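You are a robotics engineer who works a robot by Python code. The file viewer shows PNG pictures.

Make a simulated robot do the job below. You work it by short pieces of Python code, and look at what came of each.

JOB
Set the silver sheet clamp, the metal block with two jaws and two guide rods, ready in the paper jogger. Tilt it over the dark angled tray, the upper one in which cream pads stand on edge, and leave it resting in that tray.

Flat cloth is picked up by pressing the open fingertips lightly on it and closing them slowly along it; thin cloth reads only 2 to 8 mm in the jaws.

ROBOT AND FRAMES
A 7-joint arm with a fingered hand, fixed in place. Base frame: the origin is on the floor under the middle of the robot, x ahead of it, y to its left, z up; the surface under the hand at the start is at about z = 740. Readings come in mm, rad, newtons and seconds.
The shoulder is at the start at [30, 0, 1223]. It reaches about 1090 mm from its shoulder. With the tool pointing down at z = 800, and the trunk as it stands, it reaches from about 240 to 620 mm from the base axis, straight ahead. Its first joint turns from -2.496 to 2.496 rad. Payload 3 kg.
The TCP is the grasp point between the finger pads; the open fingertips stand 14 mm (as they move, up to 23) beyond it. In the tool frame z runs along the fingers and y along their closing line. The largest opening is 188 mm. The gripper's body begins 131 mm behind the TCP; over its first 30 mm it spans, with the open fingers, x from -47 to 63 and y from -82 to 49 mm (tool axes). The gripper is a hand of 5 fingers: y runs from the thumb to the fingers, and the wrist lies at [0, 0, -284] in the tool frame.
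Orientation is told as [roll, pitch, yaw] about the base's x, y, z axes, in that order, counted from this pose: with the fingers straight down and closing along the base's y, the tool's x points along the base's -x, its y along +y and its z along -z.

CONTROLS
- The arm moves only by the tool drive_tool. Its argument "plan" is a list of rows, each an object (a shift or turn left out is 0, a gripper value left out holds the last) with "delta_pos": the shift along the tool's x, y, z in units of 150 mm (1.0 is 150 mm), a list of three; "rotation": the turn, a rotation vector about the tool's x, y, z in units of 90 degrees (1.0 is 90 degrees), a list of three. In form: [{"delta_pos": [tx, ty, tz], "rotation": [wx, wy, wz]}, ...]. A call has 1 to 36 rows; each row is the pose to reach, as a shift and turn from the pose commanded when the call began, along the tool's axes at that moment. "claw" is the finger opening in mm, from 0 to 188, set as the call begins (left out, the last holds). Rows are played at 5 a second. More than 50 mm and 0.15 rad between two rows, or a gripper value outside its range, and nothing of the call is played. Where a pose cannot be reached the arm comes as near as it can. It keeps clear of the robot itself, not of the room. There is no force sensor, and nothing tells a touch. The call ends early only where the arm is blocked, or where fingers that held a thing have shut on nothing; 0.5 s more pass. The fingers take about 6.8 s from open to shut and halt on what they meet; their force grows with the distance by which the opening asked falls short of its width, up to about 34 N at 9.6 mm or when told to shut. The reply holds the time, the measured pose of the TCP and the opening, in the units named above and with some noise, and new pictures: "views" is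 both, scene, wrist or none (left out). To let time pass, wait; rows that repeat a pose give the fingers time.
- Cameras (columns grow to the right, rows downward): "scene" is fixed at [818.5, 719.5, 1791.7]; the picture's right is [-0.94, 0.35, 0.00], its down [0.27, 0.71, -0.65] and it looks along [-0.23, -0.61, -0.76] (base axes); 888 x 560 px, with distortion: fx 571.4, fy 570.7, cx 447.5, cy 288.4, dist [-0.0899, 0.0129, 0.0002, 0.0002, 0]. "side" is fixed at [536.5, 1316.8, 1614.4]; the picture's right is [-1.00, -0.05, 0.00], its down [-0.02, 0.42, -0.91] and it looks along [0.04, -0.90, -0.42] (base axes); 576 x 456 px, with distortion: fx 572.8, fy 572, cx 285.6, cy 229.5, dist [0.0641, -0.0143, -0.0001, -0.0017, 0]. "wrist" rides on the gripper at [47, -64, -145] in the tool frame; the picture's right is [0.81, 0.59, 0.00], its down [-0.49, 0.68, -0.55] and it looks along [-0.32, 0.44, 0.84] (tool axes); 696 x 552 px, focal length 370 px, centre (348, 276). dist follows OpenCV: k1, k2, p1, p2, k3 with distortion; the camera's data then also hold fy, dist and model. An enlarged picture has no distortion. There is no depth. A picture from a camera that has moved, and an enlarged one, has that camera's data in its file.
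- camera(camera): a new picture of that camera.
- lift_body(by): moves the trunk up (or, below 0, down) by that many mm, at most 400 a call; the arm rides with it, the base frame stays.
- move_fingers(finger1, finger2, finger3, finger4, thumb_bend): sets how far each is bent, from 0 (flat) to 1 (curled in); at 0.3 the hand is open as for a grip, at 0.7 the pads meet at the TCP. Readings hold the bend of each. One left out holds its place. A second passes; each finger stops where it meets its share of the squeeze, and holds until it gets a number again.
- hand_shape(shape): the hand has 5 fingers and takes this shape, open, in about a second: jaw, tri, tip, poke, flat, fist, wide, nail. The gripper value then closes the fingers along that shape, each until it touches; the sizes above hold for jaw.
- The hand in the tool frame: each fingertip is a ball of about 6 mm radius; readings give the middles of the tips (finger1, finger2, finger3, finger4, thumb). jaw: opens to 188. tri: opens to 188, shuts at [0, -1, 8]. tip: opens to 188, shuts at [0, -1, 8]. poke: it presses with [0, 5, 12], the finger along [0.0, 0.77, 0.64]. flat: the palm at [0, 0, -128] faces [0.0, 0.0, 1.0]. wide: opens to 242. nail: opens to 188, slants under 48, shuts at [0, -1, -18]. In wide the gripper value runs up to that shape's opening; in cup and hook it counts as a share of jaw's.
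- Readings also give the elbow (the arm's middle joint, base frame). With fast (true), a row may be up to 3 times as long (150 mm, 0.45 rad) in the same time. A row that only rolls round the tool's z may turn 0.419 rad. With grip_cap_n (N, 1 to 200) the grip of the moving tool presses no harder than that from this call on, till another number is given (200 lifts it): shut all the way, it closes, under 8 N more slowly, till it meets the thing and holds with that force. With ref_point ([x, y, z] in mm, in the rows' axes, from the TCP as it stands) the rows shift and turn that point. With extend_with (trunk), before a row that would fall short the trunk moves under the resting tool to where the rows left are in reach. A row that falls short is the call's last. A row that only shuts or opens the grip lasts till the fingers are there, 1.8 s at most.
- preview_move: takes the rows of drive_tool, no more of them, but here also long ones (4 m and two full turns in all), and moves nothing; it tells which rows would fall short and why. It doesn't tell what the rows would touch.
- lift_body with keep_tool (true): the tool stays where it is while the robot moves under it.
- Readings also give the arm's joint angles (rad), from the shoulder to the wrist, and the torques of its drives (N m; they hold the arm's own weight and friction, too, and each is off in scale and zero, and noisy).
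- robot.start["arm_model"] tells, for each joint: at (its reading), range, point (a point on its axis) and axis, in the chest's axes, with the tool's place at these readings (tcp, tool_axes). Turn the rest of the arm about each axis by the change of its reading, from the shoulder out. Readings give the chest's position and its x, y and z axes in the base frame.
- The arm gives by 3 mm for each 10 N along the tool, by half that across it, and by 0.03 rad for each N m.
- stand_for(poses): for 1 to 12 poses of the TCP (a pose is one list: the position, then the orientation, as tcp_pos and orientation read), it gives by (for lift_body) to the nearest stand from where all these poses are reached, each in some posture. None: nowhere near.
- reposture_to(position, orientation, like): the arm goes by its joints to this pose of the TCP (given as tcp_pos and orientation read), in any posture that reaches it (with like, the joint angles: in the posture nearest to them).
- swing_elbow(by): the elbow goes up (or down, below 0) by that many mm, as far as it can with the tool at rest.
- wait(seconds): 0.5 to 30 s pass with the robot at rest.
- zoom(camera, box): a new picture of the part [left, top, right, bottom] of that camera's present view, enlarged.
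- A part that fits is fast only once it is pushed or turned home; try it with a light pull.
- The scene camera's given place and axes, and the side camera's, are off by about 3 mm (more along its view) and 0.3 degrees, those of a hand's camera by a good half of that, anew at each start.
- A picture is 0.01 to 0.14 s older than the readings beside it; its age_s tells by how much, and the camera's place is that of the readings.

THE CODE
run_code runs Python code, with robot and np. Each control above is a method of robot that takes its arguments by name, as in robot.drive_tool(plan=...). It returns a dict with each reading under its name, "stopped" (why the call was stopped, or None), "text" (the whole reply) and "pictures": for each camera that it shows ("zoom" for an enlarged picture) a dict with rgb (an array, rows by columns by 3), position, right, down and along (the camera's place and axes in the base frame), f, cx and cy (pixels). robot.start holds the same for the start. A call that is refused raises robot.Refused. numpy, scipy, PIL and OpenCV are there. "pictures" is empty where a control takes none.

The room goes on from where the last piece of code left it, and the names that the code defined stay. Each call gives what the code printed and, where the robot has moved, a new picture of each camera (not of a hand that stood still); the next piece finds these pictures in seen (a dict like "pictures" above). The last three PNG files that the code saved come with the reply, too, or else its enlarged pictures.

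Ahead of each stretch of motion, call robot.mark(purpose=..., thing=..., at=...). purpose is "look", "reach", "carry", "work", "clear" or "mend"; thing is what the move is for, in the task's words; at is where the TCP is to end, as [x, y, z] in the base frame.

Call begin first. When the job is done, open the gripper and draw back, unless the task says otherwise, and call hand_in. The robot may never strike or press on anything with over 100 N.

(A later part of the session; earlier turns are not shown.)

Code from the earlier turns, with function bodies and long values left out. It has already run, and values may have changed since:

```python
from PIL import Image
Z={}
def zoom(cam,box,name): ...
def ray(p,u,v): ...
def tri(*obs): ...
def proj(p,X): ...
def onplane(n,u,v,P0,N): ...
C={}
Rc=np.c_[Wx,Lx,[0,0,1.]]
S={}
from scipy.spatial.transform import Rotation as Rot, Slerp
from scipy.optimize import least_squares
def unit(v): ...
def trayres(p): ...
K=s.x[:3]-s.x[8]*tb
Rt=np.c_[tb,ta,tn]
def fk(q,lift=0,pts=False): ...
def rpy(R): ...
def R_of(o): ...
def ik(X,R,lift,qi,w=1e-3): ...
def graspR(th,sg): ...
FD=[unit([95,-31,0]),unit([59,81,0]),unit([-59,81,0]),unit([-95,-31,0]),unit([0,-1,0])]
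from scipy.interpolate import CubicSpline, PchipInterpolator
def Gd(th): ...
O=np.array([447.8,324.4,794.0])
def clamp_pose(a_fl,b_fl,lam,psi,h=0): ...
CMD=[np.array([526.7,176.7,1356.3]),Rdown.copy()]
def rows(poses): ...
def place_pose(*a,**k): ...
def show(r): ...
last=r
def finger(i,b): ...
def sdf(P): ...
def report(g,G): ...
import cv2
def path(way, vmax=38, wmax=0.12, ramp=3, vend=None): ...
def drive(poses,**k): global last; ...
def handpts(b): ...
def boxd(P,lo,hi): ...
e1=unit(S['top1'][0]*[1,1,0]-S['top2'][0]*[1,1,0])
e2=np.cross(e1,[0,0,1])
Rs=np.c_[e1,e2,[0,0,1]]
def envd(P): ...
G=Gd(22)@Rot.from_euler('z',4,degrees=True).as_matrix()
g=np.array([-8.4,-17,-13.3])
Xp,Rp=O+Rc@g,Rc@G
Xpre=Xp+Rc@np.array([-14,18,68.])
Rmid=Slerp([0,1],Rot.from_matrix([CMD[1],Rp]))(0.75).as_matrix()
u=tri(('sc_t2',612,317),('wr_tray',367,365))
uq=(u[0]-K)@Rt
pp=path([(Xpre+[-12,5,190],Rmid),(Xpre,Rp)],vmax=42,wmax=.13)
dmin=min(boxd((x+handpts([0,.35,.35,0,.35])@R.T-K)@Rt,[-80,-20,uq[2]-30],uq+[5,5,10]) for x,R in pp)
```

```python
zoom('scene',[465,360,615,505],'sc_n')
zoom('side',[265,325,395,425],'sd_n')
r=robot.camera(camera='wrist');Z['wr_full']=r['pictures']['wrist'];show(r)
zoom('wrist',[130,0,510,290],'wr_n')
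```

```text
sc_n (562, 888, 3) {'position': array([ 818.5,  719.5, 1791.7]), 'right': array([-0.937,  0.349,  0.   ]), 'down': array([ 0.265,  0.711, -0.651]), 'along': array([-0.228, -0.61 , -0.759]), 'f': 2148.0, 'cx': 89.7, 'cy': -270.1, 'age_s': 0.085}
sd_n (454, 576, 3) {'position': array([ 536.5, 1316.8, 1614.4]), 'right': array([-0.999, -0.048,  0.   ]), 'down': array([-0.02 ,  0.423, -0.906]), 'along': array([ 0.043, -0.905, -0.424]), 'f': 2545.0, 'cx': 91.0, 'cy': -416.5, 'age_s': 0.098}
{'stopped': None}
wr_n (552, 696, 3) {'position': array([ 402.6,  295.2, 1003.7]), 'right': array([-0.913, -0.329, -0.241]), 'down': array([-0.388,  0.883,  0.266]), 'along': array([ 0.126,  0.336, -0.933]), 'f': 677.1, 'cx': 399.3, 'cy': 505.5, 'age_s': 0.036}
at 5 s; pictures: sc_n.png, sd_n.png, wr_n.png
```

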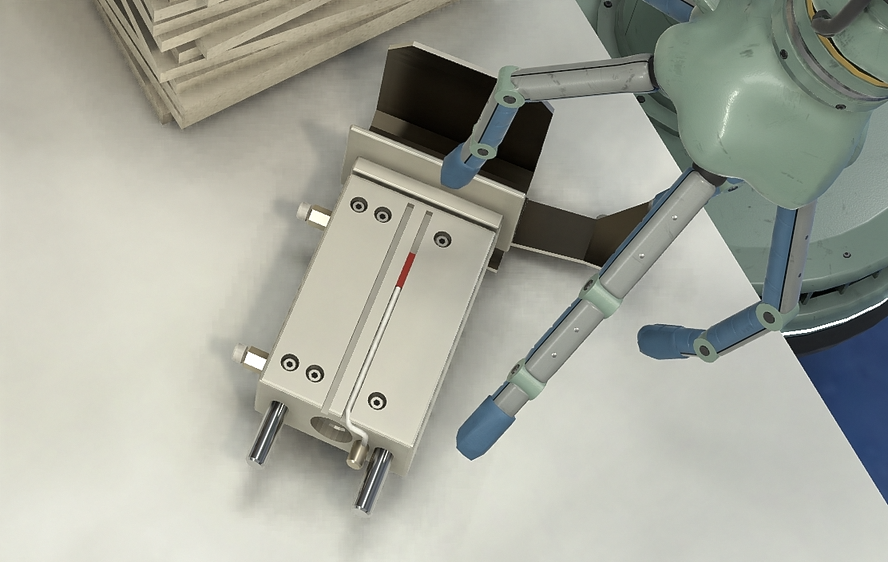

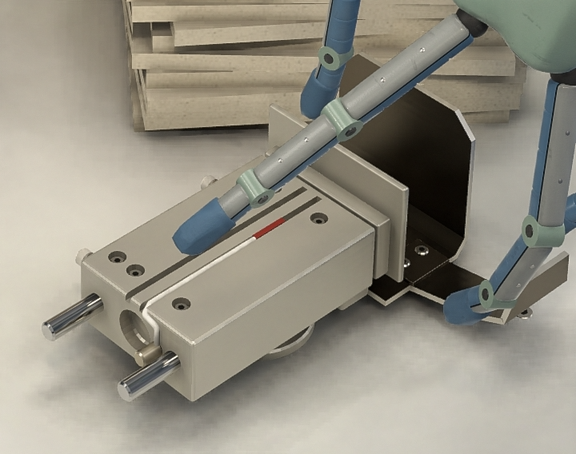

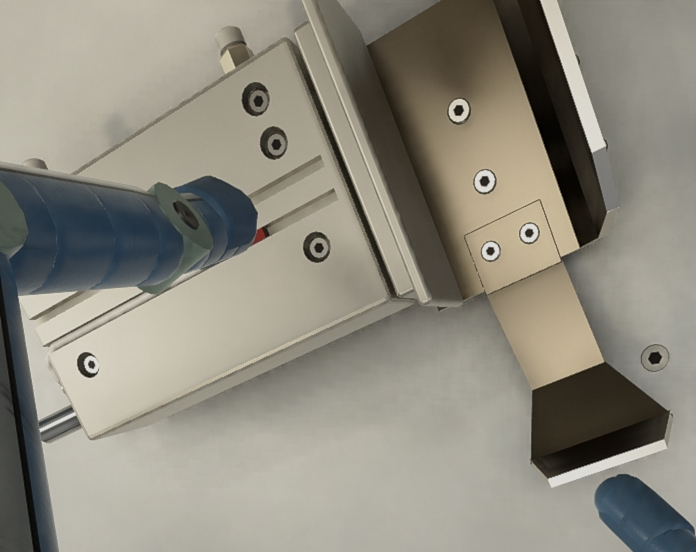

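```python
Oold=np.array([447.842,324.415,793.218]);Rcold=Rc.copy()
LOC={k:(v[0]-Oold)@Rcold for k,v in C.items()}
D={}
D['screw_a']=tri(('sc_n',358,205),('wr_n',257,100))
D['screw_b']=tri(('sc_n',382,214),('wr_n',274,144))
D['screw_c']=tri(('sc_n',442,240),('sd_n',319,218),('wr_n',317,247))
D['screw_d']=tri(('sc_n',290,362),('sd_n',117,257))
D['screw_e']=tri(('sc_n',315,373),('sd_n',136,270))
D['screw_f']=tri(('sc_n',377,401),('sd_n',182,304),('wr_n',90,364))
D['top_rr']=tri(('sc_n',413,447),('sd_n',191,345),('wr_n',90,438))
D['top_fr']=tri(('sc_n',496,232),('sd_n',376,230),('wr_n',389,298))
D['top_fl']=tri(('sc_n',352,173),('wr_n',287,39))
for k,v in D.items():print(k,v)
print('table screw',tri(('sd_n',526,313),('wr_n',655,358),('sc_clamp',487,269)))
A=np.array([LOC[k] for k in D]);B=np.array([v[0] for v in D.values()])
s=least_squares(lambda p:(A@Rot.from_euler('z',p[3]).as_matrix().T+p[:3]-B).ravel(),[490,320,794,-.8])
O=s.x[:3];Rc=Rot.from_euler('z',s.x[3]).as_matrix();print('O',O,np.degrees(s.x[3]),np.abs(s.fun).max(),Rc)
Xn,Rn=np.array(last['tcp_pos']),R_of(last['orientation'])
for nm,obs in {'thumb tip':(('sc_n',455,176),('sd_n',316,102),('wr_n',232,216)),'f4 tip':(('sc_n',471,445),('sd_n',187,243)),'f3 tip':(('sc_n',651,341),('sd_n',458,309),('wr_full',348,338)),'f3 k2':(('sc_n',705,349),('sd_n',486,296)),'f3 k1':(('sc_n',767,318),('sd_n',530,231))}.items():
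    x=tri(*obs);print(nm,(x[0]-Xn)@Rn,x[1])
for uv in [(270,357),(295,350),(313,330)]:
    print('flange',(onplane('sd_n',*uv,[0,0,738],[0,0,1])-O)@Rc)
```

```text
screw_a (array([506.545, 272.312, 806.011]), [0.7, 0.7])
screw_b (array([497.778, 281.633, 807.263]), [0.8, 0.8])
screw_c (array([475.132, 304.368, 800.349]), [2.1, 4.6, 5.1])
screw_d (array([570.191, 332.63 , 791.681]), [0.9, 0.9])
screw_e (array([560.851, 342.   , 791.812]), [0.7, 0.7])
screw_f (array([541.766, 367.445, 798.439]), [1.9, 4.8, 6.0])
top_rr (array([536.618, 393.665, 797.533]), [3.2, 4.8, 6.6])
top_fr (array([448.209, 310.512, 799.728]), [3.2, 5.5, 6.4])
top_fl (array([501.884, 255.61 , 807.036]), [0.2, 0.2])
table screw (array([366.712, 299.542, 737.79 ]), [1.8, 2.7, 2.4])
O [518.518 323.947 799.288] -46.715145976078944 8.277874679736101 [[ 0.686  0.728  0.   ]
 [-0.728  0.686 -0.   ]
 [-0.     0.     1.   ]]
thumb tip [  3.393 -61.434   6.452] [1.0, 0.8, 0.6]
f4 tip [-136.81   -42.103  -17.86 ] [1.7, 1.7]
f3 tip [-34.637  52.915   7.582] [2.2, 1.2, 2.2]
f3 k2 [-45.725  63.072 -23.936] [1.9, 1.9]
f3 k1 [-47.599  62.845 -72.965] [1.1, 1.1]
flange [-27.535  -6.238 -61.288]
flange [-32.011 -19.088 -61.288]
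flange [-27.634 -36.031 -61.288]
at 5 s; pictures: none, as the robot has not moved
```

```python
OB={'sc_n':{'screw_a':(358,205),'screw_b':(382,214),'screw_c':(442,240),'screw_d':(290,362),'screw_e':(315,373),'screw_f':(377,401),'top_rr':(413,447),'top_fr':(496,232),'top_fl':(352,173)},
'sd_n':{'screw_c':(319,218),'screw_d':(117,257),'screw_e':(136,270),'screw_f':(182,304),'top_rr':(191,345),'top_fr':(376,230)},
'wr_n':{'screw_a':(257,100),'screw_b':(274,144),'screw_c':(317,247),'screw_f':(90,364),'top_rr':(90,438),'top_fr':(389,298),'top_fl':(287,39)},
'sc_clamp':{'screw_a':(346,220),'screw_b':(371,225),'screw_c':(431,236),'screw_d':(329,382),'screw_e':(355,387),'screw_f':(418,400)},
'sd_clamp':{'screw_a':(217,175),'screw_b':(237,183),'screw_c':(288,204),'screw_d':(130,267),'screw_e':(151,276),'screw_f':(204,300)},
'wr_clamp':{'screw_a':(222,256),'screw_b':(248,254),'screw_c':(311,249),'screw_d':(217,440),'screw_e':(241,438),'screw_f':(300,435)}}
for nm,ob in OB.items():
    A=np.array([LOC[k] for k in ob]);U=np.array(list(ob.values()))
    f=lambda p:(proj(Z[nm],A@Rot.from_euler('z',p[2]).as_matrix().T+[p[0],p[1],p[3] if len(p)>3 else 794])-U).ravel()
    s=least_squares(f,[500,320,-.8]);s2=least_squares(f,[500,320,-.8,794])
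    print(nm,s.x,np.abs(s.fun).max().round(1),s2.x,np.abs(s2.fun).max().round(1))
for nm,uv in (('sd_n',(526,313)),('wr_n',(655,358)),('sc_clamp',(487,269)),('sd_clamp',(360,293))):print(nm,onplane(nm,*uv,[0,0,739],[0,0,1]))
zoom('scene',[465,360,615,505],'sc_n2')
zoom('side',[265,325,395,425],'sd_n2')
zoom('wrist',[130,0,510,290],'wr_n2')
```

```text
sc_n [515.347 321.373  -0.8  ] 1.8 [516.822 323.315  -0.8   798.859] 1.3
sd_n [516.015 324.869  -0.804] 1.8 [516.081 328.119  -0.803 796.759] 1.8
wr_n [527.076 323.265  -0.823] 2.3 [528.007 323.292  -0.823 792.018] 1.7
sc_clamp [445.862 323.776  -0.561] 0.5 [446.224 324.172  -0.561 794.998] 0.4
sd_clamp [448.333 326.934  -0.561] 0.5 [448.197 325.191  -0.561 792.553] 0.4
wr_clamp [449.41  324.075  -0.56 ] 0.4 [449.368 324.421  -0.56  792.775] 0.3
sd_n [365.946 302.92  739.   ]
wr_n [369.593 299.944 739.   ]
sc_clamp [365.196 298.155 739.   ]
sd_clamp [367.308 301.634 739.   ]
sc_n2 (562, 888, 3) {'position': array([ 818.5,  719.5, 1791.7]), 'right': array([-0.937,  0.349,  0.   ]), 'down': array([ 0.265,  0.711, -0.651]), 'along': array([-0.228, -0.61 , -0.759]), 'f': 2148.0, 'cx': 89.7, 'cy': -270.1, 'age_s': 0.085}
sd_n2 (454, 576, 3) {'position': array([ 536.5, 1316.8, 1614.4]), 'right': array([-0.999, -0.048,  0.   ]), 'down': array([-0.02 ,  0.423, -0.906]), 'along': array([ 0.043, -0.905, -0.424]), 'f': 2545.0, 'cx': 91.0, 'cy': -416.5, 'age_s': 0.098}
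wr_n2 (552, 696, 3) {'position': array([ 402.6,  295.2, 1003.7]), 'right': array([-0.913, -0.329, -0.241]), 'down': array([-0.388,  0.883,  0.266]), 'along': array([ 0.126,  0.336, -0.933]), 'f': 677.1, 'cx': 399.3, 'cy': 505.5, 'age_s': 0.036}
at 5 s; pictures: sc_n2.png, sd_n2.png, wr_n2.png
```

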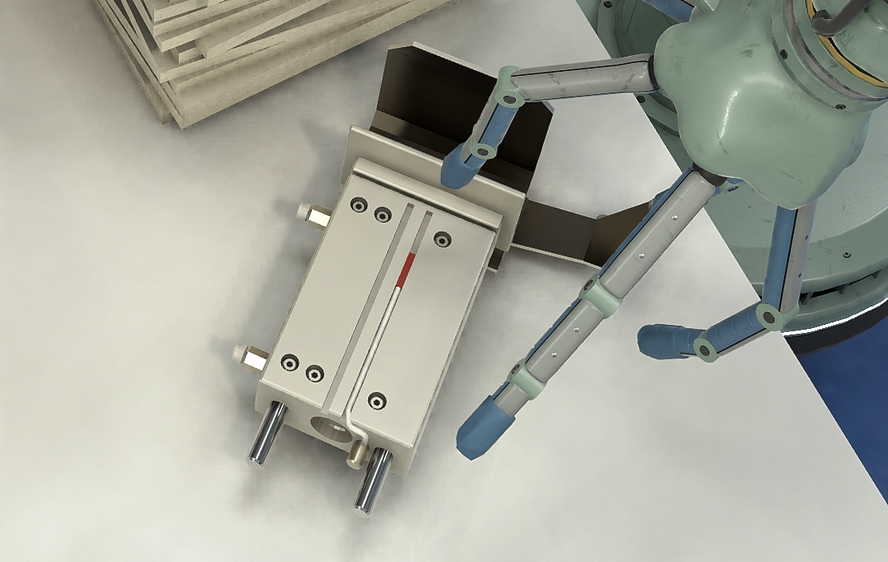

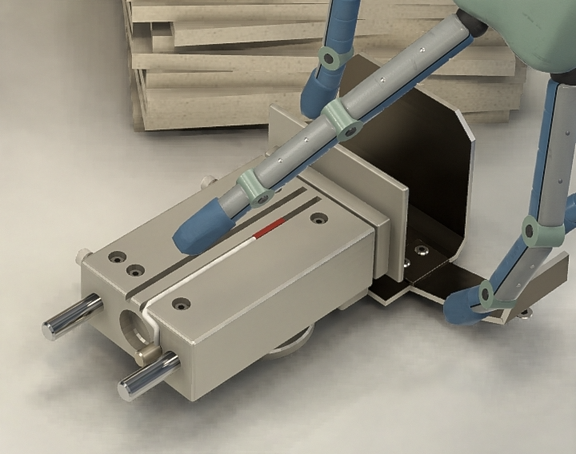

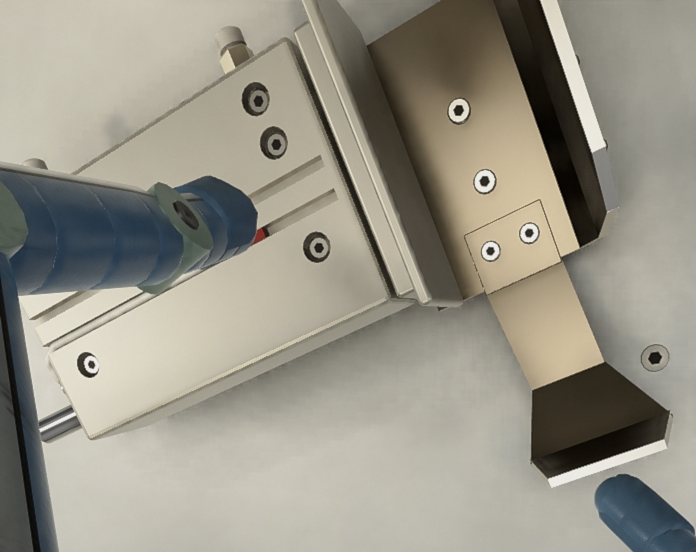

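```python
r=robot.wait(seconds=0.5);show(r);last=r
zoom('scene',[450,360,600,505],'sc_n')
zoom('side',[255,325,385,425],'sd_n')
zoom('wrist',[110,0,490,290],'wr_n')
```

```text
{'stopped': None, 'clock': 5.4, 'tcp_pos': [429.8, 339.0, 847.2], 'orientation': [-0.383, -0.029, 0.942], 'gripper_width': 112.5, 'bend': [0.0, 0.46, 0.46, 0.0, 0.47], 'fingertips': [[137.3, -45.2, -18.2], [36.3, 50.3, 8.2], [-35.9, 49.8, 8.3], [-138.7, -45.7, -17.6], [0.3, -62.4, 7.8]], 'joint angles': [-0.328, 0.524, -0.456, 0.222, -0.511, 0.281, -0.894], 'joint torques': [0.27, -8.13, -0.66, -1.0, -0.37, 0.15, 0.05], 'elbow': [281.3, 298.1, 1314.9], 'chest position': [0.1, -1.3, 1308.5]}
sc_n (562, 888, 3) {'position': array([ 818.5,  719.5, 1791.7]), 'right': array([-0.937,  0.349,  0.   ]), 'down': array([ 0.265,  0.711, -0.651]), 'along': array([-0.228, -0.61 , -0.759]), 'f': 2151.9, 'cx': 146.5, 'cy': -270.6, 'age_s': 0.062}
sd_n (454, 576, 3) {'position': array([ 536.5, 1316.8, 1614.4]), 'right': array([-0.999, -0.048,  0.   ]), 'down': array([-0.02 ,  0.423, -0.906]), 'along': array([ 0.043, -0.905, -0.424]), 'f': 2543.4, 'cx': 135.4, 'cy': -416.2, 'age_s': 0.075}
wr_n (552, 696, 3) {'position': array([ 402.5,  295. , 1003.8]), 'right': array([-0.913, -0.328, -0.241]), 'down': array([-0.387,  0.883,  0.266]), 'along': array([ 0.126,  0.336, -0.933]), 'f': 677.1, 'cx': 435.9, 'cy': 505.5, 'age_s': 0.046}
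at 5 s; pictures: scene, wrist, side, sc_n.png, sd_n.png, wr_n.png
```

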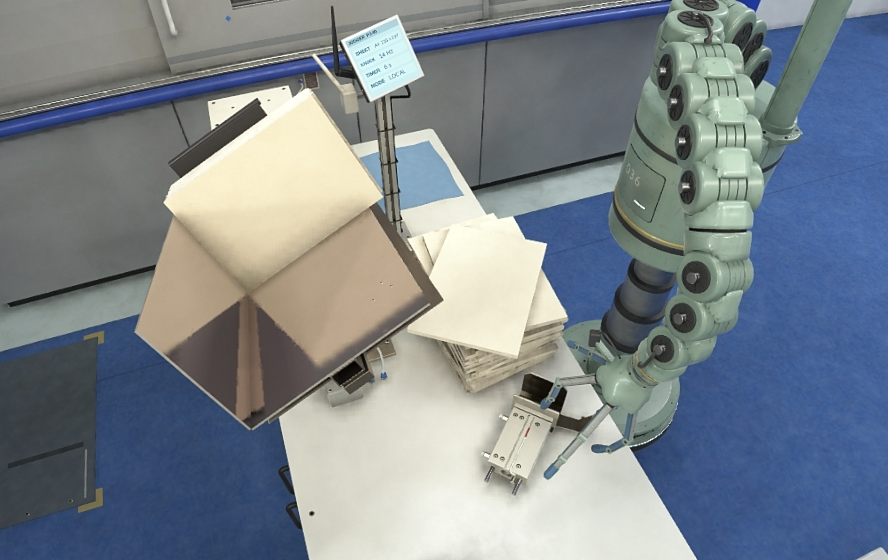

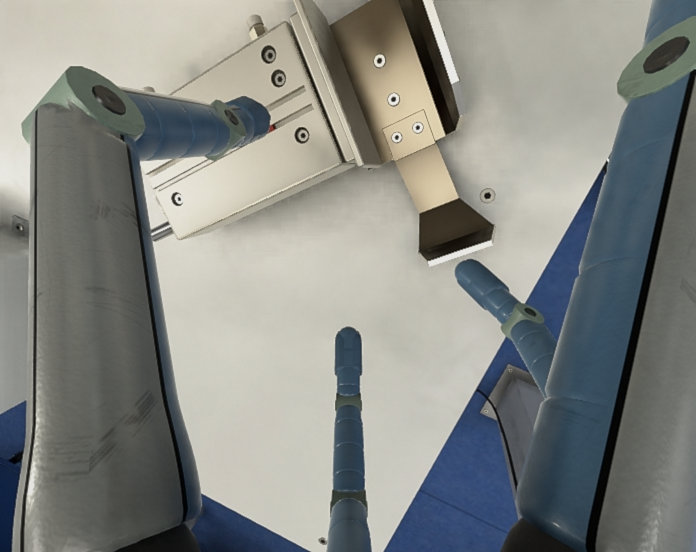

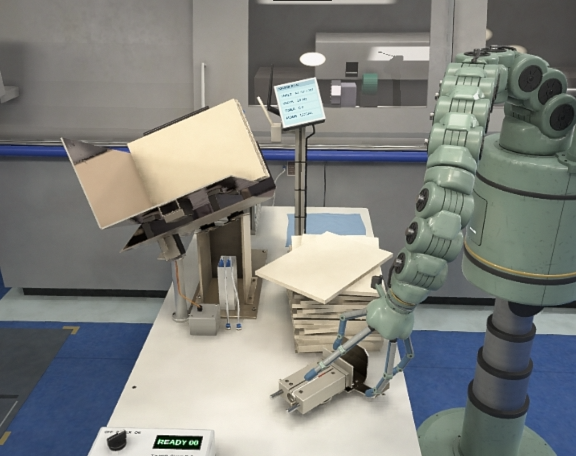

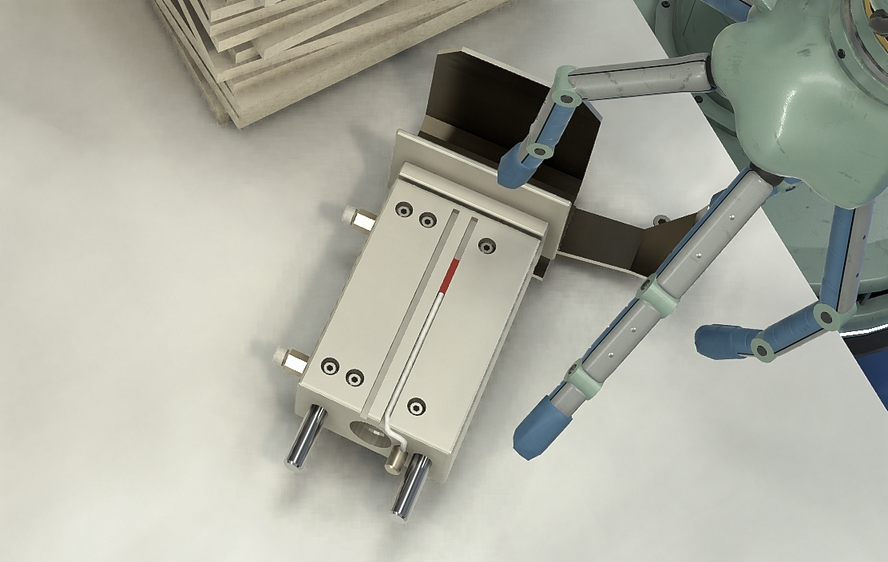

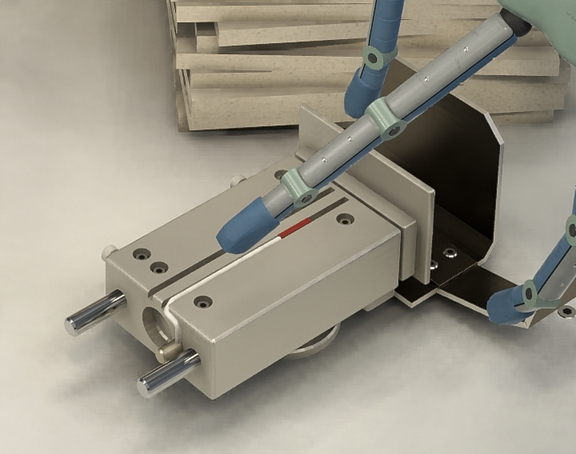

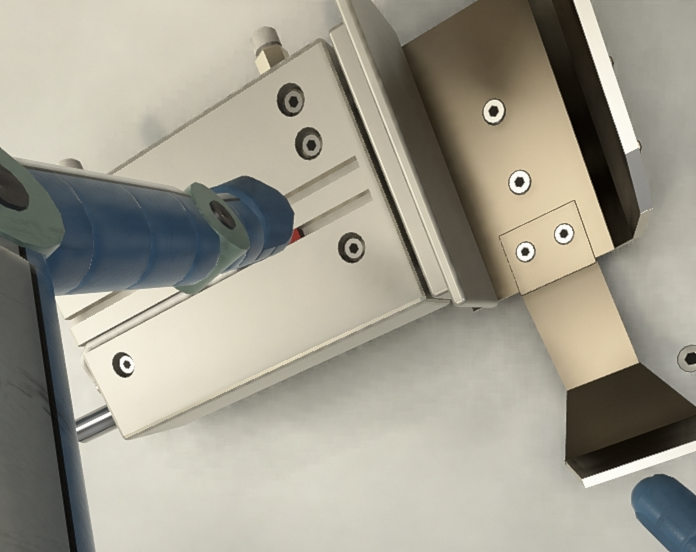

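```python
OB={'sc_n':{'screw_a':(404,210),'screw_b':(428,220),'screw_c':(487,246),'screw_d':(330,367),'screw_e':(355,378),'screw_f':(416,407),'top_rr':(452,454),'top_fr':(542,239),'top_fl':(399,177)},
'sd_n':{'screw_c':(345,219),'screw_d':(142,255),'screw_e':(159,267),'screw_f':(203,302),'top_rr':(210,343),'top_fr':(401,232)},
'wr_n':{'screw_a':(292,101),'screw_b':(309,145),'screw_c':(352,248),'screw_f':(125,364),'top_rr':(125,438),'top_fr':(424,299),'top_fl':(322,40)}}
for nm,ob in OB.items():
    A=np.array([LOC[k] for k in ob]);U=np.array(list(ob.values()))
    f=lambda p:(proj(Z[nm],A@Rot.from_euler('z',p[2]).as_matrix().T+[p[0],p[1],p[3] if len(p)>3 else 794])-U).ravel()
    s=least_squares(f,[500,320,-.8]);s2=least_squares(f,[500,320,-.8,794])
    print(nm,s.x,np.abs(s.fun).max().round(1),s2.x,np.abs(s2.fun).max().round(1))
for k in ('screw_c','screw_f','top_rr','top_fr'):print(k,tri(*[(nm,*OB[nm][k]) for nm in OB]))
Xn,Rn=np.array(last['tcp_pos']),R_of(last['orientation'])
tips=Xn+np.array(last['fingertips'])@Rn.T
for nm in OB:
    im=Z[nm]['rgb'].copy()
    for t,q in zip(tips,proj(Z[nm],tips)):
        rad=6*Z[nm]['f']/((t-Z[nm]['position'])@Z[nm]['along']);cv2.circle(im,tuple(int(round(v)) for v in q),int(round(rad)),(255,0,0),1)
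    Image.fromarray(im).save(nm+'_o.png')
```

```text
sc_n [523.297 321.355  -0.824] 2.5 [525.808 324.747  -0.824 802.493] 1.6
sd_n [525.707 324.88   -0.832] 1.9 [525.712 325.422  -0.832 794.461] 1.9
wr_n [527.609 323.363  -0.826] 2.1 [528.458 323.39   -0.825 792.201] 1.8
screw_c (array([480.846, 303.457, 796.41 ]), [2.1, 1.9, 1.3])
screw_f (array([549.702, 366.713, 795.474]), [1.5, 1.6, 1.2])
top_rr (array([544.726, 393.415, 794.852]), [2.7, 2.3, 1.4])
top_fr (array([453.702, 310.008, 795.727]), [3.0, 2.6, 2.3])
at 5 s; pictures: sc_n_o.png, sd_n_o.png, wr_n_o.png
```

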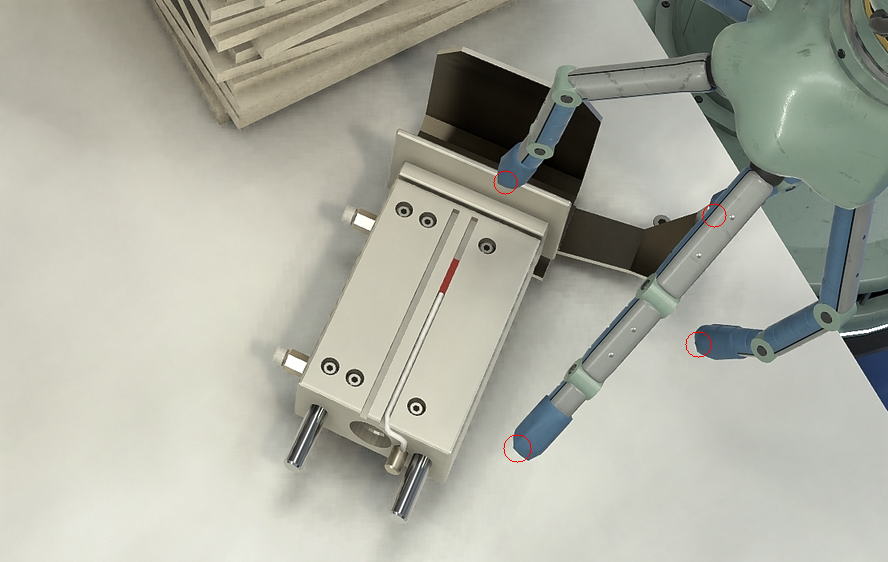

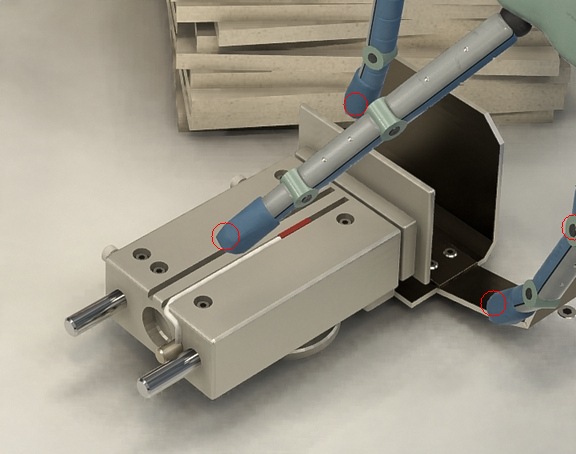

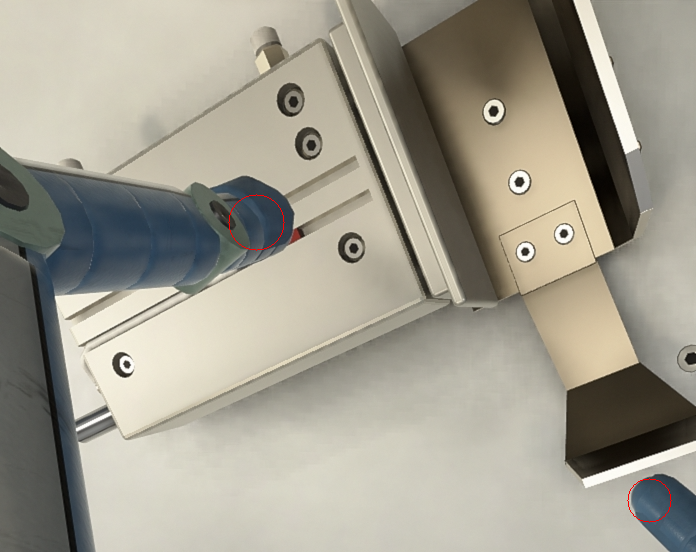

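```python
O=np.array([527.4,323.7,794.0]);Rc=Rot.from_euler('z',-0.826).as_matrix()
a3f=PchipInterpolator([6,62,100,145],np.radians([-56,-25,8,35.5]))
def finger(i,r):
    tip=np.array([r,8. if r<=100 else 8-26*((r-100)/45)**1.3]);a3=float(a3f(r))
    k2=tip-35.6*np.array([np.sin(a3),np.cos(a3)]);b=np.array([40,-129.5]);v=k2-b;d=min(np.linalg.norm(v),117.1)
    a1=np.arctan2(v[0],v[1])+np.arccos((70**2+d*d-47.2**2)/(2*70*d));k1=b+70*np.array([np.sin(a1),np.cos(a1)])
    P=np.array([b,k1,k2,tip]);Q=np.vstack([np.linspace(P[k],P[k+1],14) for k in range(3)])
    return Q[:,:1]*FD[i]+Q[:,1:]*np.array([0,0,1.])
print(finger(4,62)[[13,27,41]])
def report(g,G):
    for i in range(5):
        b=145
        if i not in (0,3):
            for b in np.arange(70,20,-.25):
                if sdf(g+finger(i,b)@G.T)['body']<6.2:break
        F=g+finger(i,b)@G.T;D=sdf(F);D.pop('body')
        print('  ',i,'r',b,F[-1].round(1),[(k,round(float(v)-6.5,1)) for k,v in sorted(D.items(),key=lambda t:t[1])[:2]])
for th,L0,yw in((22,-17,4),(22,-22,4),(22,-24,2),(20,-22,4)):
    G=Gd(th)@Rot.from_euler('z',yw,degrees=True).as_matrix();g=np.array([45.5,0,-9])-G@np.array([0,-50.5,8]);g[1]=L0;print(th,yw,g);report(g,G)
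```

```text
[[  0.    -79.075 -71.421]
 [  0.    -77.045 -24.265]
 [  0.    -62.      8.   ]]
22 4 [ -4.206 -17.    -20.454]
   0 r 145 [  21.7 -157.6    9.4] [('fjaw2', -1.5), ('fjaw', 6.4)]
   1 r 47.25 [-38.3 -42.1 -42.9] [('table', 5.6), ('flange', 8.9)]
   2 r 53.25 [-39.   17.3 -43.1] [('table', 5.4), ('flange', 12.6)]
   3 r 145 [ 39.6 117.4  16.6] [('rod1', 29.9), ('rod2', 60.2)]
   4 r 50.25 [ 45.3 -20.5  -9.1] [('fit1', 8.2), ('flange', 23.0)]
22 4 [ -4.206 -22.    -20.454]
   0 r 145 [  21.7 -162.6    9.4] [('fjaw2', 1.9), ('fjaw', 10.3)]
   1 r 47.25 [-38.3 -47.1 -42.9] [('base', 5.0), ('table', 5.6)]
   2 r 53.25 [-39.   12.3 -43.1] [('table', 5.4), ('flange', 9.6)]
   3 r 145 [ 39.6 112.4  16.6] [('rod1', 27.0), ('fit2', 58.7)]
   4 r 50.25 [ 45.3 -25.5  -9.1] [('fit1', 3.3), ('flange', 23.4)]
22 2 [ -4.291 -24.    -20.489]
   0 r 145 [  26.2 -163.3   11.2] [('fjaw2', 3.5), ('fjaw', 12.0)]
   1 r 48.5 [-38.5 -51.2 -43. ] [('base', 1.1), ('table', 5.5)]
   2 r 51.5 [-38.9   7.8 -43.1] [('table', 5.4), ('flange', 7.1)]
   3 r 145 [ 35.1 112.2  14.8] [('rod1', 24.7), ('rod2', 55.4)]
   4 r 50.25 [ 45.3 -25.8  -9.1] [('fit1', 3.1), ('flange', 23.4)]
20 4 [ -4.575 -22.    -18.712]
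   0 r 145 [  22.4 -162.6   10.3] [('fjaw2', 2.8), ('fjaw', 11.2)]
   1 r 49.75 [-41.5 -48.4 -40.6] [('base', 5.1), ('table', 7.9)]
   2 r 55.5 [-41.7  13.7 -40.8] [('table', 7.7), ('flange', 12.7)]
   3 r 145 [ 40.5 112.4  16.8] [('rod1', 27.4), ('fit2', 58.8)]
   4 r 50.25 [ 45.3 -25.5  -9.1] [('fit1', 3.3), ('flange', 23.4)]
at 5 s; pictures: none, as the robot has not moved
```

```python
G=Gd(22);g=np.array([45.5,0,-9])-G@np.array([0,-50.5,8]);g[1]=-14
Xp,Rp=O+Rc@g,Rc@G
robot.mark(purpose='reach',thing='silver sheet clamp',at=[round(float(v)) for v in Xp])
r=robot.move_fingers(finger1=0.33);show(r);last=r
RR=[np.hypot(*t[:2]) for t in r['fingertips']];print(RR)
pp=path([(Xp+Rc@[-14,0,72],Rp),(Xp+Rc@[-7,0,34],Rp),(Xp+Rc@[-1,0,0],Rp)],vmax=18,wmax=.08,ramp=(2,3))
for x,R in pp:
    P=x+handpts(RR)@R.T;Dd=sdf((P-O)@Rc)
    print(x.round(),[(k,round(float(v)-6.5,1)) for k,v in sorted(Dd.items(),key=lambda t:t[1])[:3]],{a:round(v) for a,v in envd(P).items() if v<100})
for lam in (0,10,20):
    Xq,Rq=place_pose(205,120,lam,16)
    P=[pp[-1],(Xp+[-30,50,250],Rp),(np.array([540,110,1280.]),Rq),(Xq+[-40,0,70],Rq),(Xq,Rq)]
    print(lam,robot.preview_move(plan=rows(P))['text'][:300])
```

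```text
{'stopped': None, 'clock': 6.7, 'tcp_pos': [429.8, 339.0, 847.1], 'orientation': [-0.383, -0.025, 0.943], 'gripper_width': 85.0, 'bend': [0.3, 0.46, 0.46, 0.0, 0.47], 'fingertips': [[94.8, -30.6, 6.9], [36.3, 50.3, 8.2], [-35.9, 49.8, 8.3], [-138.7, -45.7, -17.6], [0.3, -62.4, 7.8]], 'joint angles': [-0.328, 0.524, -0.456, 0.222, -0.511, 0.281, -0.894], 'joint torques': [0.26, -8.32, -0.64, -1.01, -0.34, 0.18, 0.09], 'elbow': [281.3, 298.1, 1314.9], 'chest position': [0.1, -1.3, 1308.5]}
[np.float64(99.61626373238458), np.float64(62.03047638056635), np.float64(61.39096024660308), np.float64(146.0348588522617), np.float64(62.40072114967903)]
[435. 337. 849.] [('fjaw2', 20.8), ('tab2', 24.2), ('fjaw', 31.3)] {'stack': 68, 'top': 78}
[449. 336. 849.] [('fjaw2', 17.7), ('tab2', 24.6), ('fjaw', 29.3)] {'stack': 68, 'top': 74}
[466. 334. 848.] [('fjaw2', 16.8), ('tab2', 28.3), ('fjaw', 28.8)] {'stack': 68, 'top': 71}
[483. 332. 848.] [('fjaw2', 17.6), ('mjaw', 26.6), ('fjaw', 29.4)] {'stack': 68, 'top': 71}
[500. 329. 847.] [('fjaw2', 20.6), ('mjaw', 21.9), ('fjaw', 31.2)] {'stack': 68, 'top': 73}
[507. 326. 835.] [('fjaw2', 14.3), ('body', 17.6), ('mjaw', 19.4)] {'stack': 64, 'top': 71}
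[508. 324. 818.] [('body', 10.1), ('fjaw2', 10.9), ('fjaw', 12.1)] {'stack': 62, 'top': 60}
[510. 322. 802.] [('body', 7.5), ('fjaw', 10.8), ('fjaw2', 12.1)] {'stack': 60, 'top': 49}
[512. 320. 787.] [('body', 4.8), ('base', 6.9), ('fjaw', 10.8)] {'stack': 58, 'top': 42}
[513. 319. 777.] [('base', 5.5), ('table', 5.7), ('body', 6.2)] {'stack': 57, 'top': 41}
[514. 318. 773.] [('table', 1.8), ('base', 5.3), ('body', 8.3)] {'stack': 57, 'top': 40}
0 would fall short: row 4, 5 (row 4: joint 7 at its end (1 is at the shoulder); short by 125.0 mm and 0.0 rad; another posture of the arm reaches the last pose; with extend_with the robot looks for a place from which the rows are in reach)
fingertips at the last pose, as now bent (base frame): [[773.0
10 every row is in reach
fingertips at the last pose, as now bent (base frame): [[758.0, -45.0, 1142.0], [692.0, 29.0, 1143.0], [705.0, 96.0, 1165.0], [808.0, 162.0, 1237.0], [805.0, 36.0, 1174.0]]
20 would fall short: row 5 (row 5: the arm can't take that pose from this posture; short by 20.0 mm and 0.0 rad; the last pose is in reach with the trunk moved by 50.0 mm; with extend_with the robot looks for a place from which the rows are in reach)
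fingertips at the last pose, as now bent (base frame
at 7 s; pictures: scene, wrist, side
```

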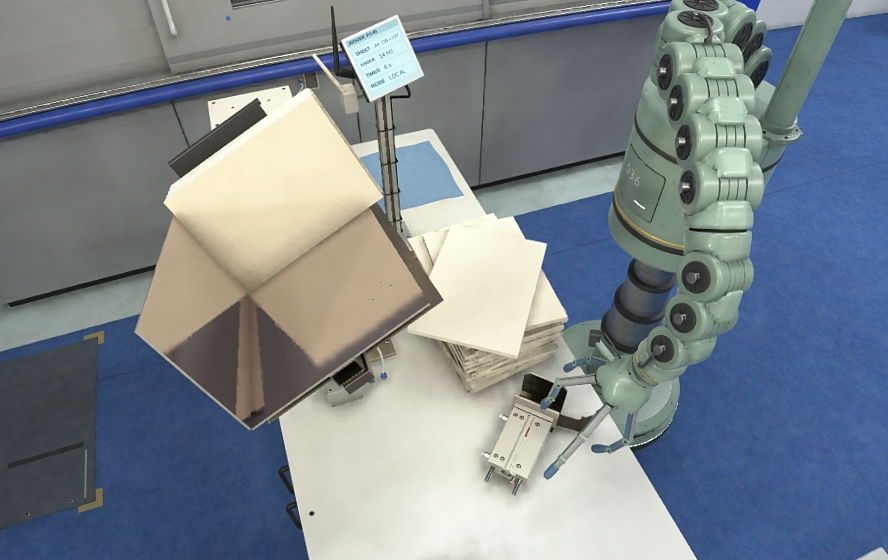

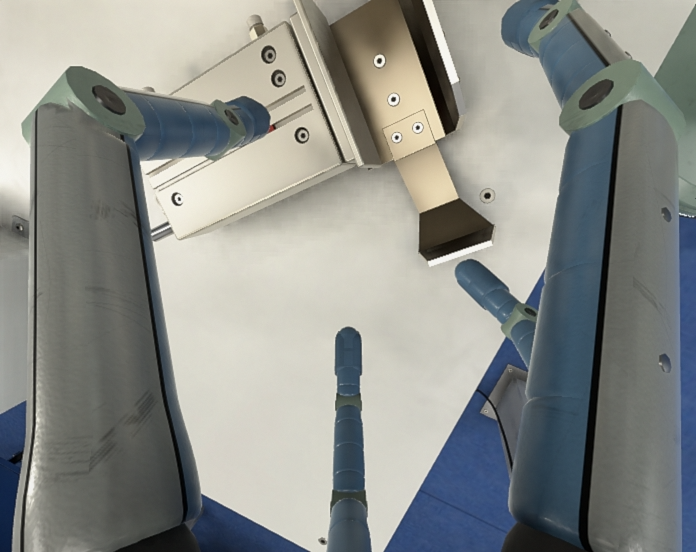

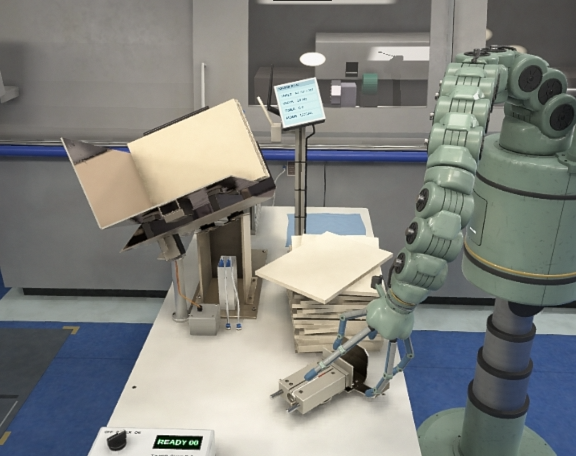

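```python
g[1]=-12;g[2]+=1;Xp=O+Rc@g
err=np.array(last['tcp_pos'])-CMD[0];print(err)
Xt=Xp-err
pp=path([(Xt+Rc@[-14,0,72],Rp),(Xt+Rc@[-7,0,34],Rp),(Xt+Rc@[-1,0,0],Rp)],vmax=20,wmax=.08,ramp=(2,3.5))
r=drive(pp)
print((np.array(r['tcp_pos'])+np.array(r['fingertips'])@R_of(r['orientation']).T-O)@Rc)
zoom('scene',[450,360,600,505],'sc_g')
zoom('side',[255,325,385,425],'sd_g')
```

```text
[ 0.434  1.835 -1.6  ]
{'stopped': None, 'clock': 11.1, 'tcp_pos': [514.5, 318.8, 777.4], 'orientation': [-0.383, -0.009, 0.745], 'gripper_width': 79.7, 'bend': [0.33, 0.46, 0.46, 0.0, 0.47], 'fingertips': [[87.6, -28.5, 6.6], [36.3, 50.3, 8.2], [-35.9, 49.8, 8.3], [-138.7, -45.7, -17.6], [0.3, -62.4, 7.8]], 'joint angles': [-0.848, 0.654, 0.024, 0.059, -0.438, 0.333, -1.262], 'joint torques': [0.19, -10.2, 0.18, -1.49, -0.5, 0.12, 0.08], 'elbow': [318.6, 306.3, 1213.5], 'chest position': [0.2, 0.1, 1308.3]}
err [-0.038  1.158  1.3  ] [ 0.007 -0.006  0.   ]
[[  23.778 -100.437  -12.86 ]
 [ -48.725  -48.876  -43.329]
 [ -48.239   23.321  -42.585]
 [  30.642  125.595   18.05 ]
 [  55.653  -13.238   -0.519]]
sc_g (562, 888, 3) {'position': array([ 818.5,  719.5, 1791.7]), 'right': array([-0.937,  0.349,  0.   ]), 'down': array([ 0.265,  0.711, -0.651]), 'along': array([-0.228, -0.61 , -0.759]), 'f': 2151.9, 'cx': 146.5, 'cy': -270.6, 'age_s': 0.092}
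sd_g (454, 576, 3) {'position': array([ 536.5, 1316.8, 1614.4]), 'right': array([-0.999, -0.048,  0.   ]), 'down': array([-0.02 ,  0.423, -0.906]), 'along': array([ 0.043, -0.905, -0.424]), 'f': 2543.4, 'cx': 135.4, 'cy': -416.2, 'age_s': 0.105}
at 11 s; pictures: scene, wrist, side, sc_g.png, sd_g.png
```

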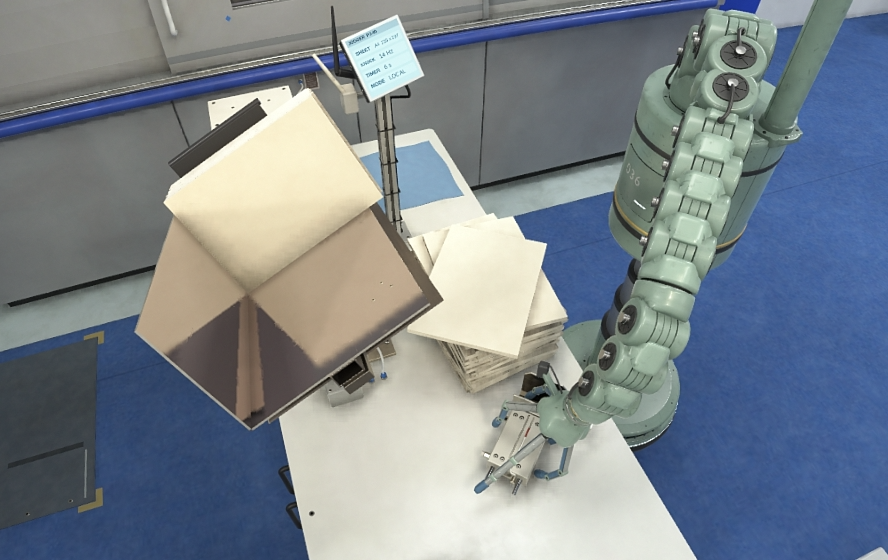

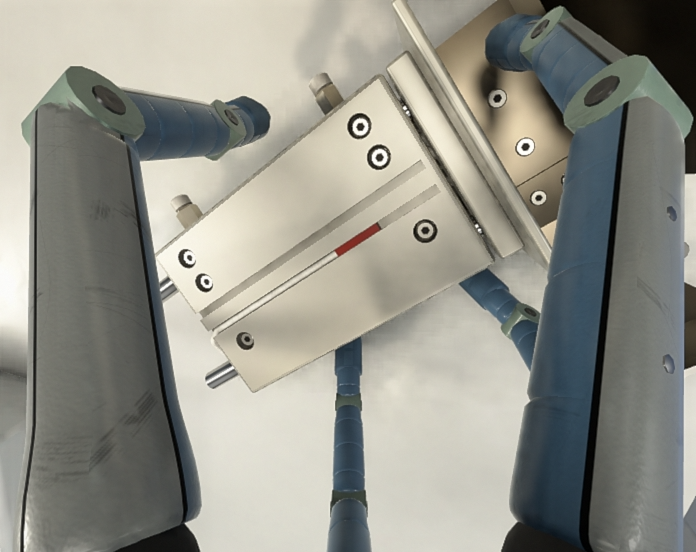

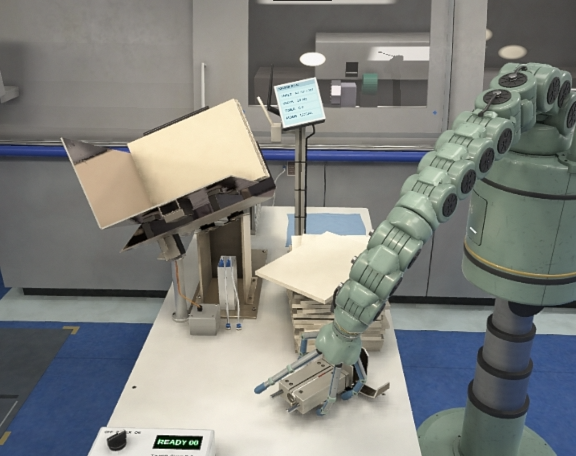

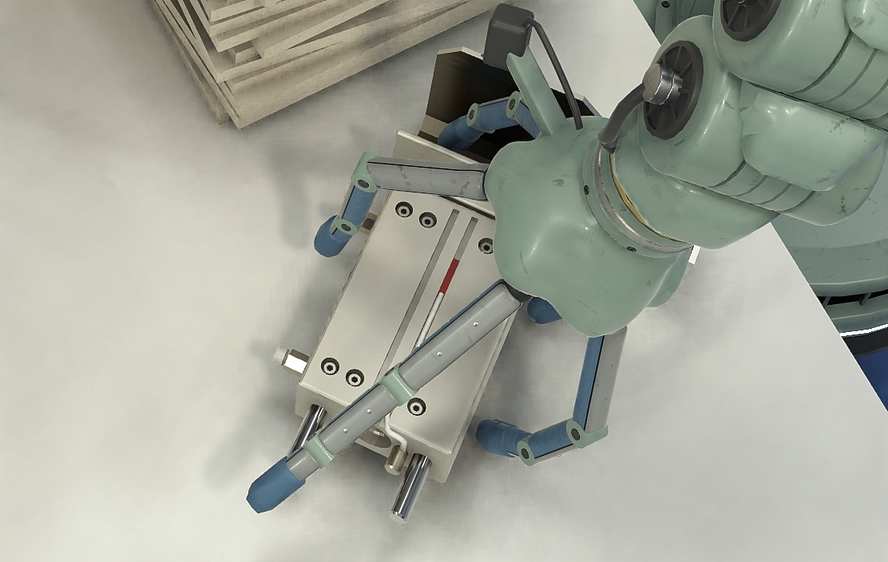

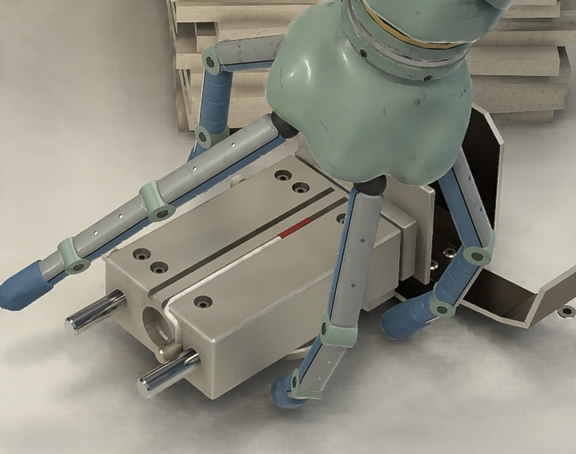

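```python
MOD={'a':[29.5,-46.4,0],'b':[16.35,-46.4,0],'c':[-15.75,-46.4,0],'d':[29.5,47.5,0],'e':[16.35,47.5,0],'f':[-15.75,47.5,0]}
def pnp(p,ob,O0,R0,free=True):
    A=np.array([MOD[k] for k in ob]);U=np.array(list(ob.values()))
    def RR_(x):return Rot.from_rotvec(x[3:] if free else [0,0,x[3]]).as_matrix()@R0
    s=least_squares(lambda x:(proj(p,A@RR_(x).T+x[:3])-U).ravel(),np.r_[O0,[0,0,0] if free else 0])
    print('res',np.abs(s.fun).max().round(2));return s.x[:3],RR_(s.x)
ob={'a':(359.5,126),'b':(379,157),'c':(425.5,230.5),'d':(187.5,258),'e':(204.5,282.5),'f':(245.5,340.5)}
Xn,Rn=np.array(last['tcp_pos']),R_of(last['orientation'])
for fr_ in (False,True):
    o_,r_=pnp(seen['wrist'],ob,O,Rc,fr_);print(o_,Rot.from_matrix(r_).as_euler('xyz'))
    print((Xn+np.array(last['fingertips'])@Rn.T-o_)@r_)
```

```text
res 0.5
[528.041 322.58  795.085] [ 0.     0.    -0.821]
[[  21.998 -100.266  -13.944]
 [ -50.235  -48.327  -44.413]
 [ -49.373   23.866  -43.67 ]
 [  30.041  125.728   16.966]
 [  54.327  -13.234   -1.604]]
res 0.25
[528.107 322.582 794.648] [ 0.01   0.002 -0.82 ]
[[  21.906 -100.458  -12.487]
 [ -50.215  -48.76   -43.626]
 [ -49.296   23.436  -43.577]
 [  30.056  125.818   16.257]
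 [  54.275  -13.336   -0.912]]
at 11 s; pictures: none, as the robot has not moved
```

```python
O=np.array([528.05,322.6,794.8]);Rc=Rot.from_euler('z',-0.821).as_matrix()
r=drive([(CMD[0]+Rc@[0.5,0,-3.5],CMD[1])])
print((np.array(r['tcp_pos'])+np.array(r['fingertips'])@R_of(r['orientation']).T-O)@Rc)
r=robot.move_fingers(finger2=0.64,finger3=0.64,thumb_bend=0.64);show(r);last=r;print(r['text'])
print((np.array(r['tcp_pos'])+np.array(r['fingertips'])@R_of(r['orientation']).T-O)@Rc)
```

```text
{'stopped': None, 'clock': 11.4, 'tcp_pos': [514.4, 318.7, 777.3], 'orientation': [-0.383, -0.009, 0.745], 'gripper_width': 79.7, 'bend': [0.33, 0.46, 0.46, 0.0, 0.47], 'fingertips': [[87.6, -28.5, 6.6], [36.3, 50.3, 8.2], [-35.9, 49.8, 8.3], [-138.7, -45.7, -17.6], [0.3, -62.4, 7.8]], 'joint angles': [-0.848, 0.654, 0.024, 0.061, -0.438, 0.333, -1.262], 'joint torques': [0.18, -10.79, -0.19, -1.63, -0.47, 0.0, 0.1], 'elbow': [318.6, 306.3, 1213.5], 'chest position': [0.3, -0.0, 1308.3]}
err [-0.478  1.424  4.7  ] [ 0.007 -0.006  0.   ]
[[  22.033 -100.422  -13.76 ]
 [ -50.212  -48.499  -44.229]
 [ -49.365   23.694  -43.485]
 [  30.027  125.573   17.15 ]
 [  54.343  -13.384   -1.419]]
{'stopped': None, 'clock': 12.5, 'tcp_pos': [514.5, 318.3, 777.6], 'orientation': [-0.385, -0.009, 0.747], 'gripper_width': 76.1, 'bend': [0.33, 0.52, 0.51, 0.0, 0.55], 'fingertips': [[87.6, -28.5, 6.6], [28.8, 39.1, 9.9], [-28.8, 39.7, 10.4], [-138.7, -45.7, -17.6], [0.8, -50.8, 11.1]], 'joint angles': [-0.85, 0.653, 0.024, 0.061, -0.44, 0.333, -1.258], 'joint torques': [-0.82, -8.22, -3.35, 0.52, 0.16, 0.19, 0.08], 'elbow': [321.0, 309.6, 1213.9], 'chest position': [0.4, -0.1, 1308.3]}
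clock: 12.5
tcp_pos: [514.5, 318.3, 777.6]
orientation: [-0.385, -0.009, 0.747]
gripper_width: 76.1
shape: fingers
bend: [0.33, 0.52, 0.51, 0.0, 0.55]
fingertips: [[87.6, -28.5, 6.6], [28.8, 39.1, 9.9], [-28.8, 39.7, 10.4], [-138.7, -45.7, -17.6], [0.8, -50.8, 11.1]]
joint angles: [-0.85, 0.653, 0.024, 0.061, -0.44, 0.333, -1.258]
joint torques: [-0.82, -8.22, -3.35, 0.52, 0.16, 0.19, 0.08]
elbow: [321.0, 309.6, 1213.9]
trunk travel left (down, up): [-331.0, 159.0]
chest position: [0.4, -0.1, 1308.3]
chest axes: [[1.0, 0.0, -0.0001], [0.0, 1.0, 0.0001], [0.0001, -0.0001, 1.0]]
[[  22.56  -100.565  -13.402]
 [ -38.687  -41.34   -41.318]
 [ -38.894   16.265  -41.488]
 [  30.044  125.446   17.522]
 [  45.16   -13.869   -8.417]]
at 13 s; pictures: scene, wrist, side
```

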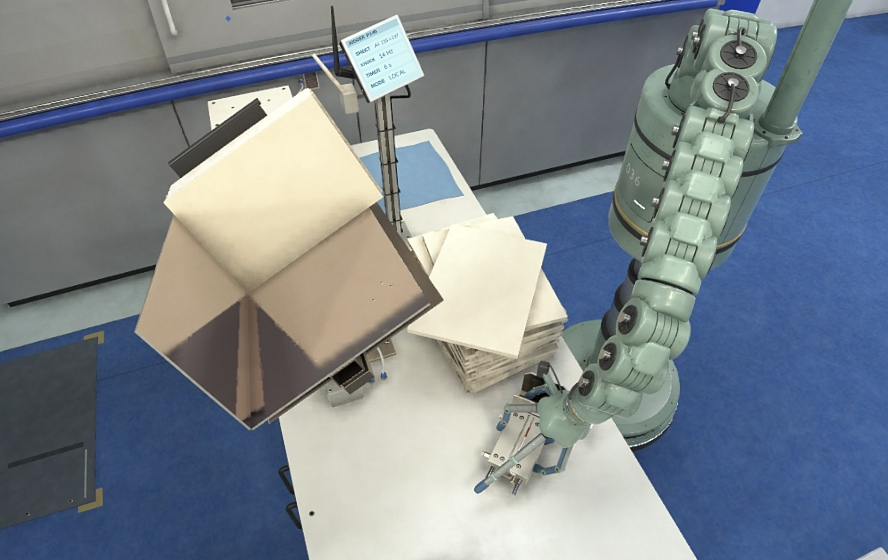

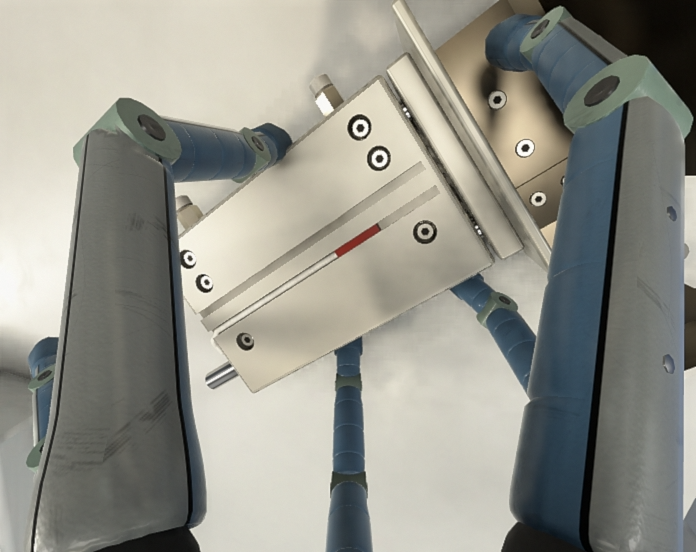

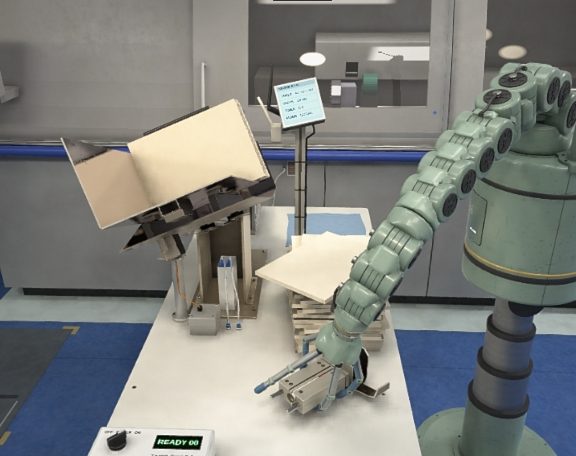

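```python
Xq,Rq=place_pose(205,120,10,16)
robot.mark(purpose='carry',thing='silver sheet clamp',at=[round(float(v)) for v in Xq])
Xl=CMD[0].copy()
pp=path([(Xl+[-2,4,25],Rp),(Xl+[-20,30,80],Rp)],vmax=20,ramp=(3,2))
r=drive(pp)
zoom('side',[265,290,405,425],'sd_l')
```

```text
{'stopped': None, 'clock': 14.3, 'tcp_pos': [494.2, 347.1, 858.6], 'orientation': [-0.381, -0.011, 0.744], 'gripper_width': 75.7, 'bend': [0.33, 0.51, 0.51, 0.0, 0.56], 'fingertips': [[87.6, -28.5, 6.6], [30.1, 40.7, 10.8], [-29.8, 40.4, 11.8], [-138.7, -45.7, -17.6], [-0.9, -49.4, 10.9]], 'joint angles': [-0.887, 0.555, 0.01, 0.148, -0.463, 0.325, -1.171], 'joint torques': [0.77, -24.48, -0.29, -8.31, -1.34, 1.32, -0.02], 'elbow': [309.1, 333.2, 1303.4], 'chest position': [1.8, 0.7, 1308.8]}
err [-0.678 -0.176  6.   ] [ 0.01  -0.006 -0.001]
sd_l (454, 576, 3) {'position': array([ 536.5, 1316.8, 1614.4]), 'right': array([-0.999, -0.048,  0.   ]), 'down': array([-0.02 ,  0.423, -0.906]), 'along': array([ 0.043, -0.905, -0.424]), 'f': 1942.9, 'cx': 120.8, 'cy': -205.0, 'age_s': 0.052}
at 14 s; pictures: scene, wrist, side, sd_l.png
```

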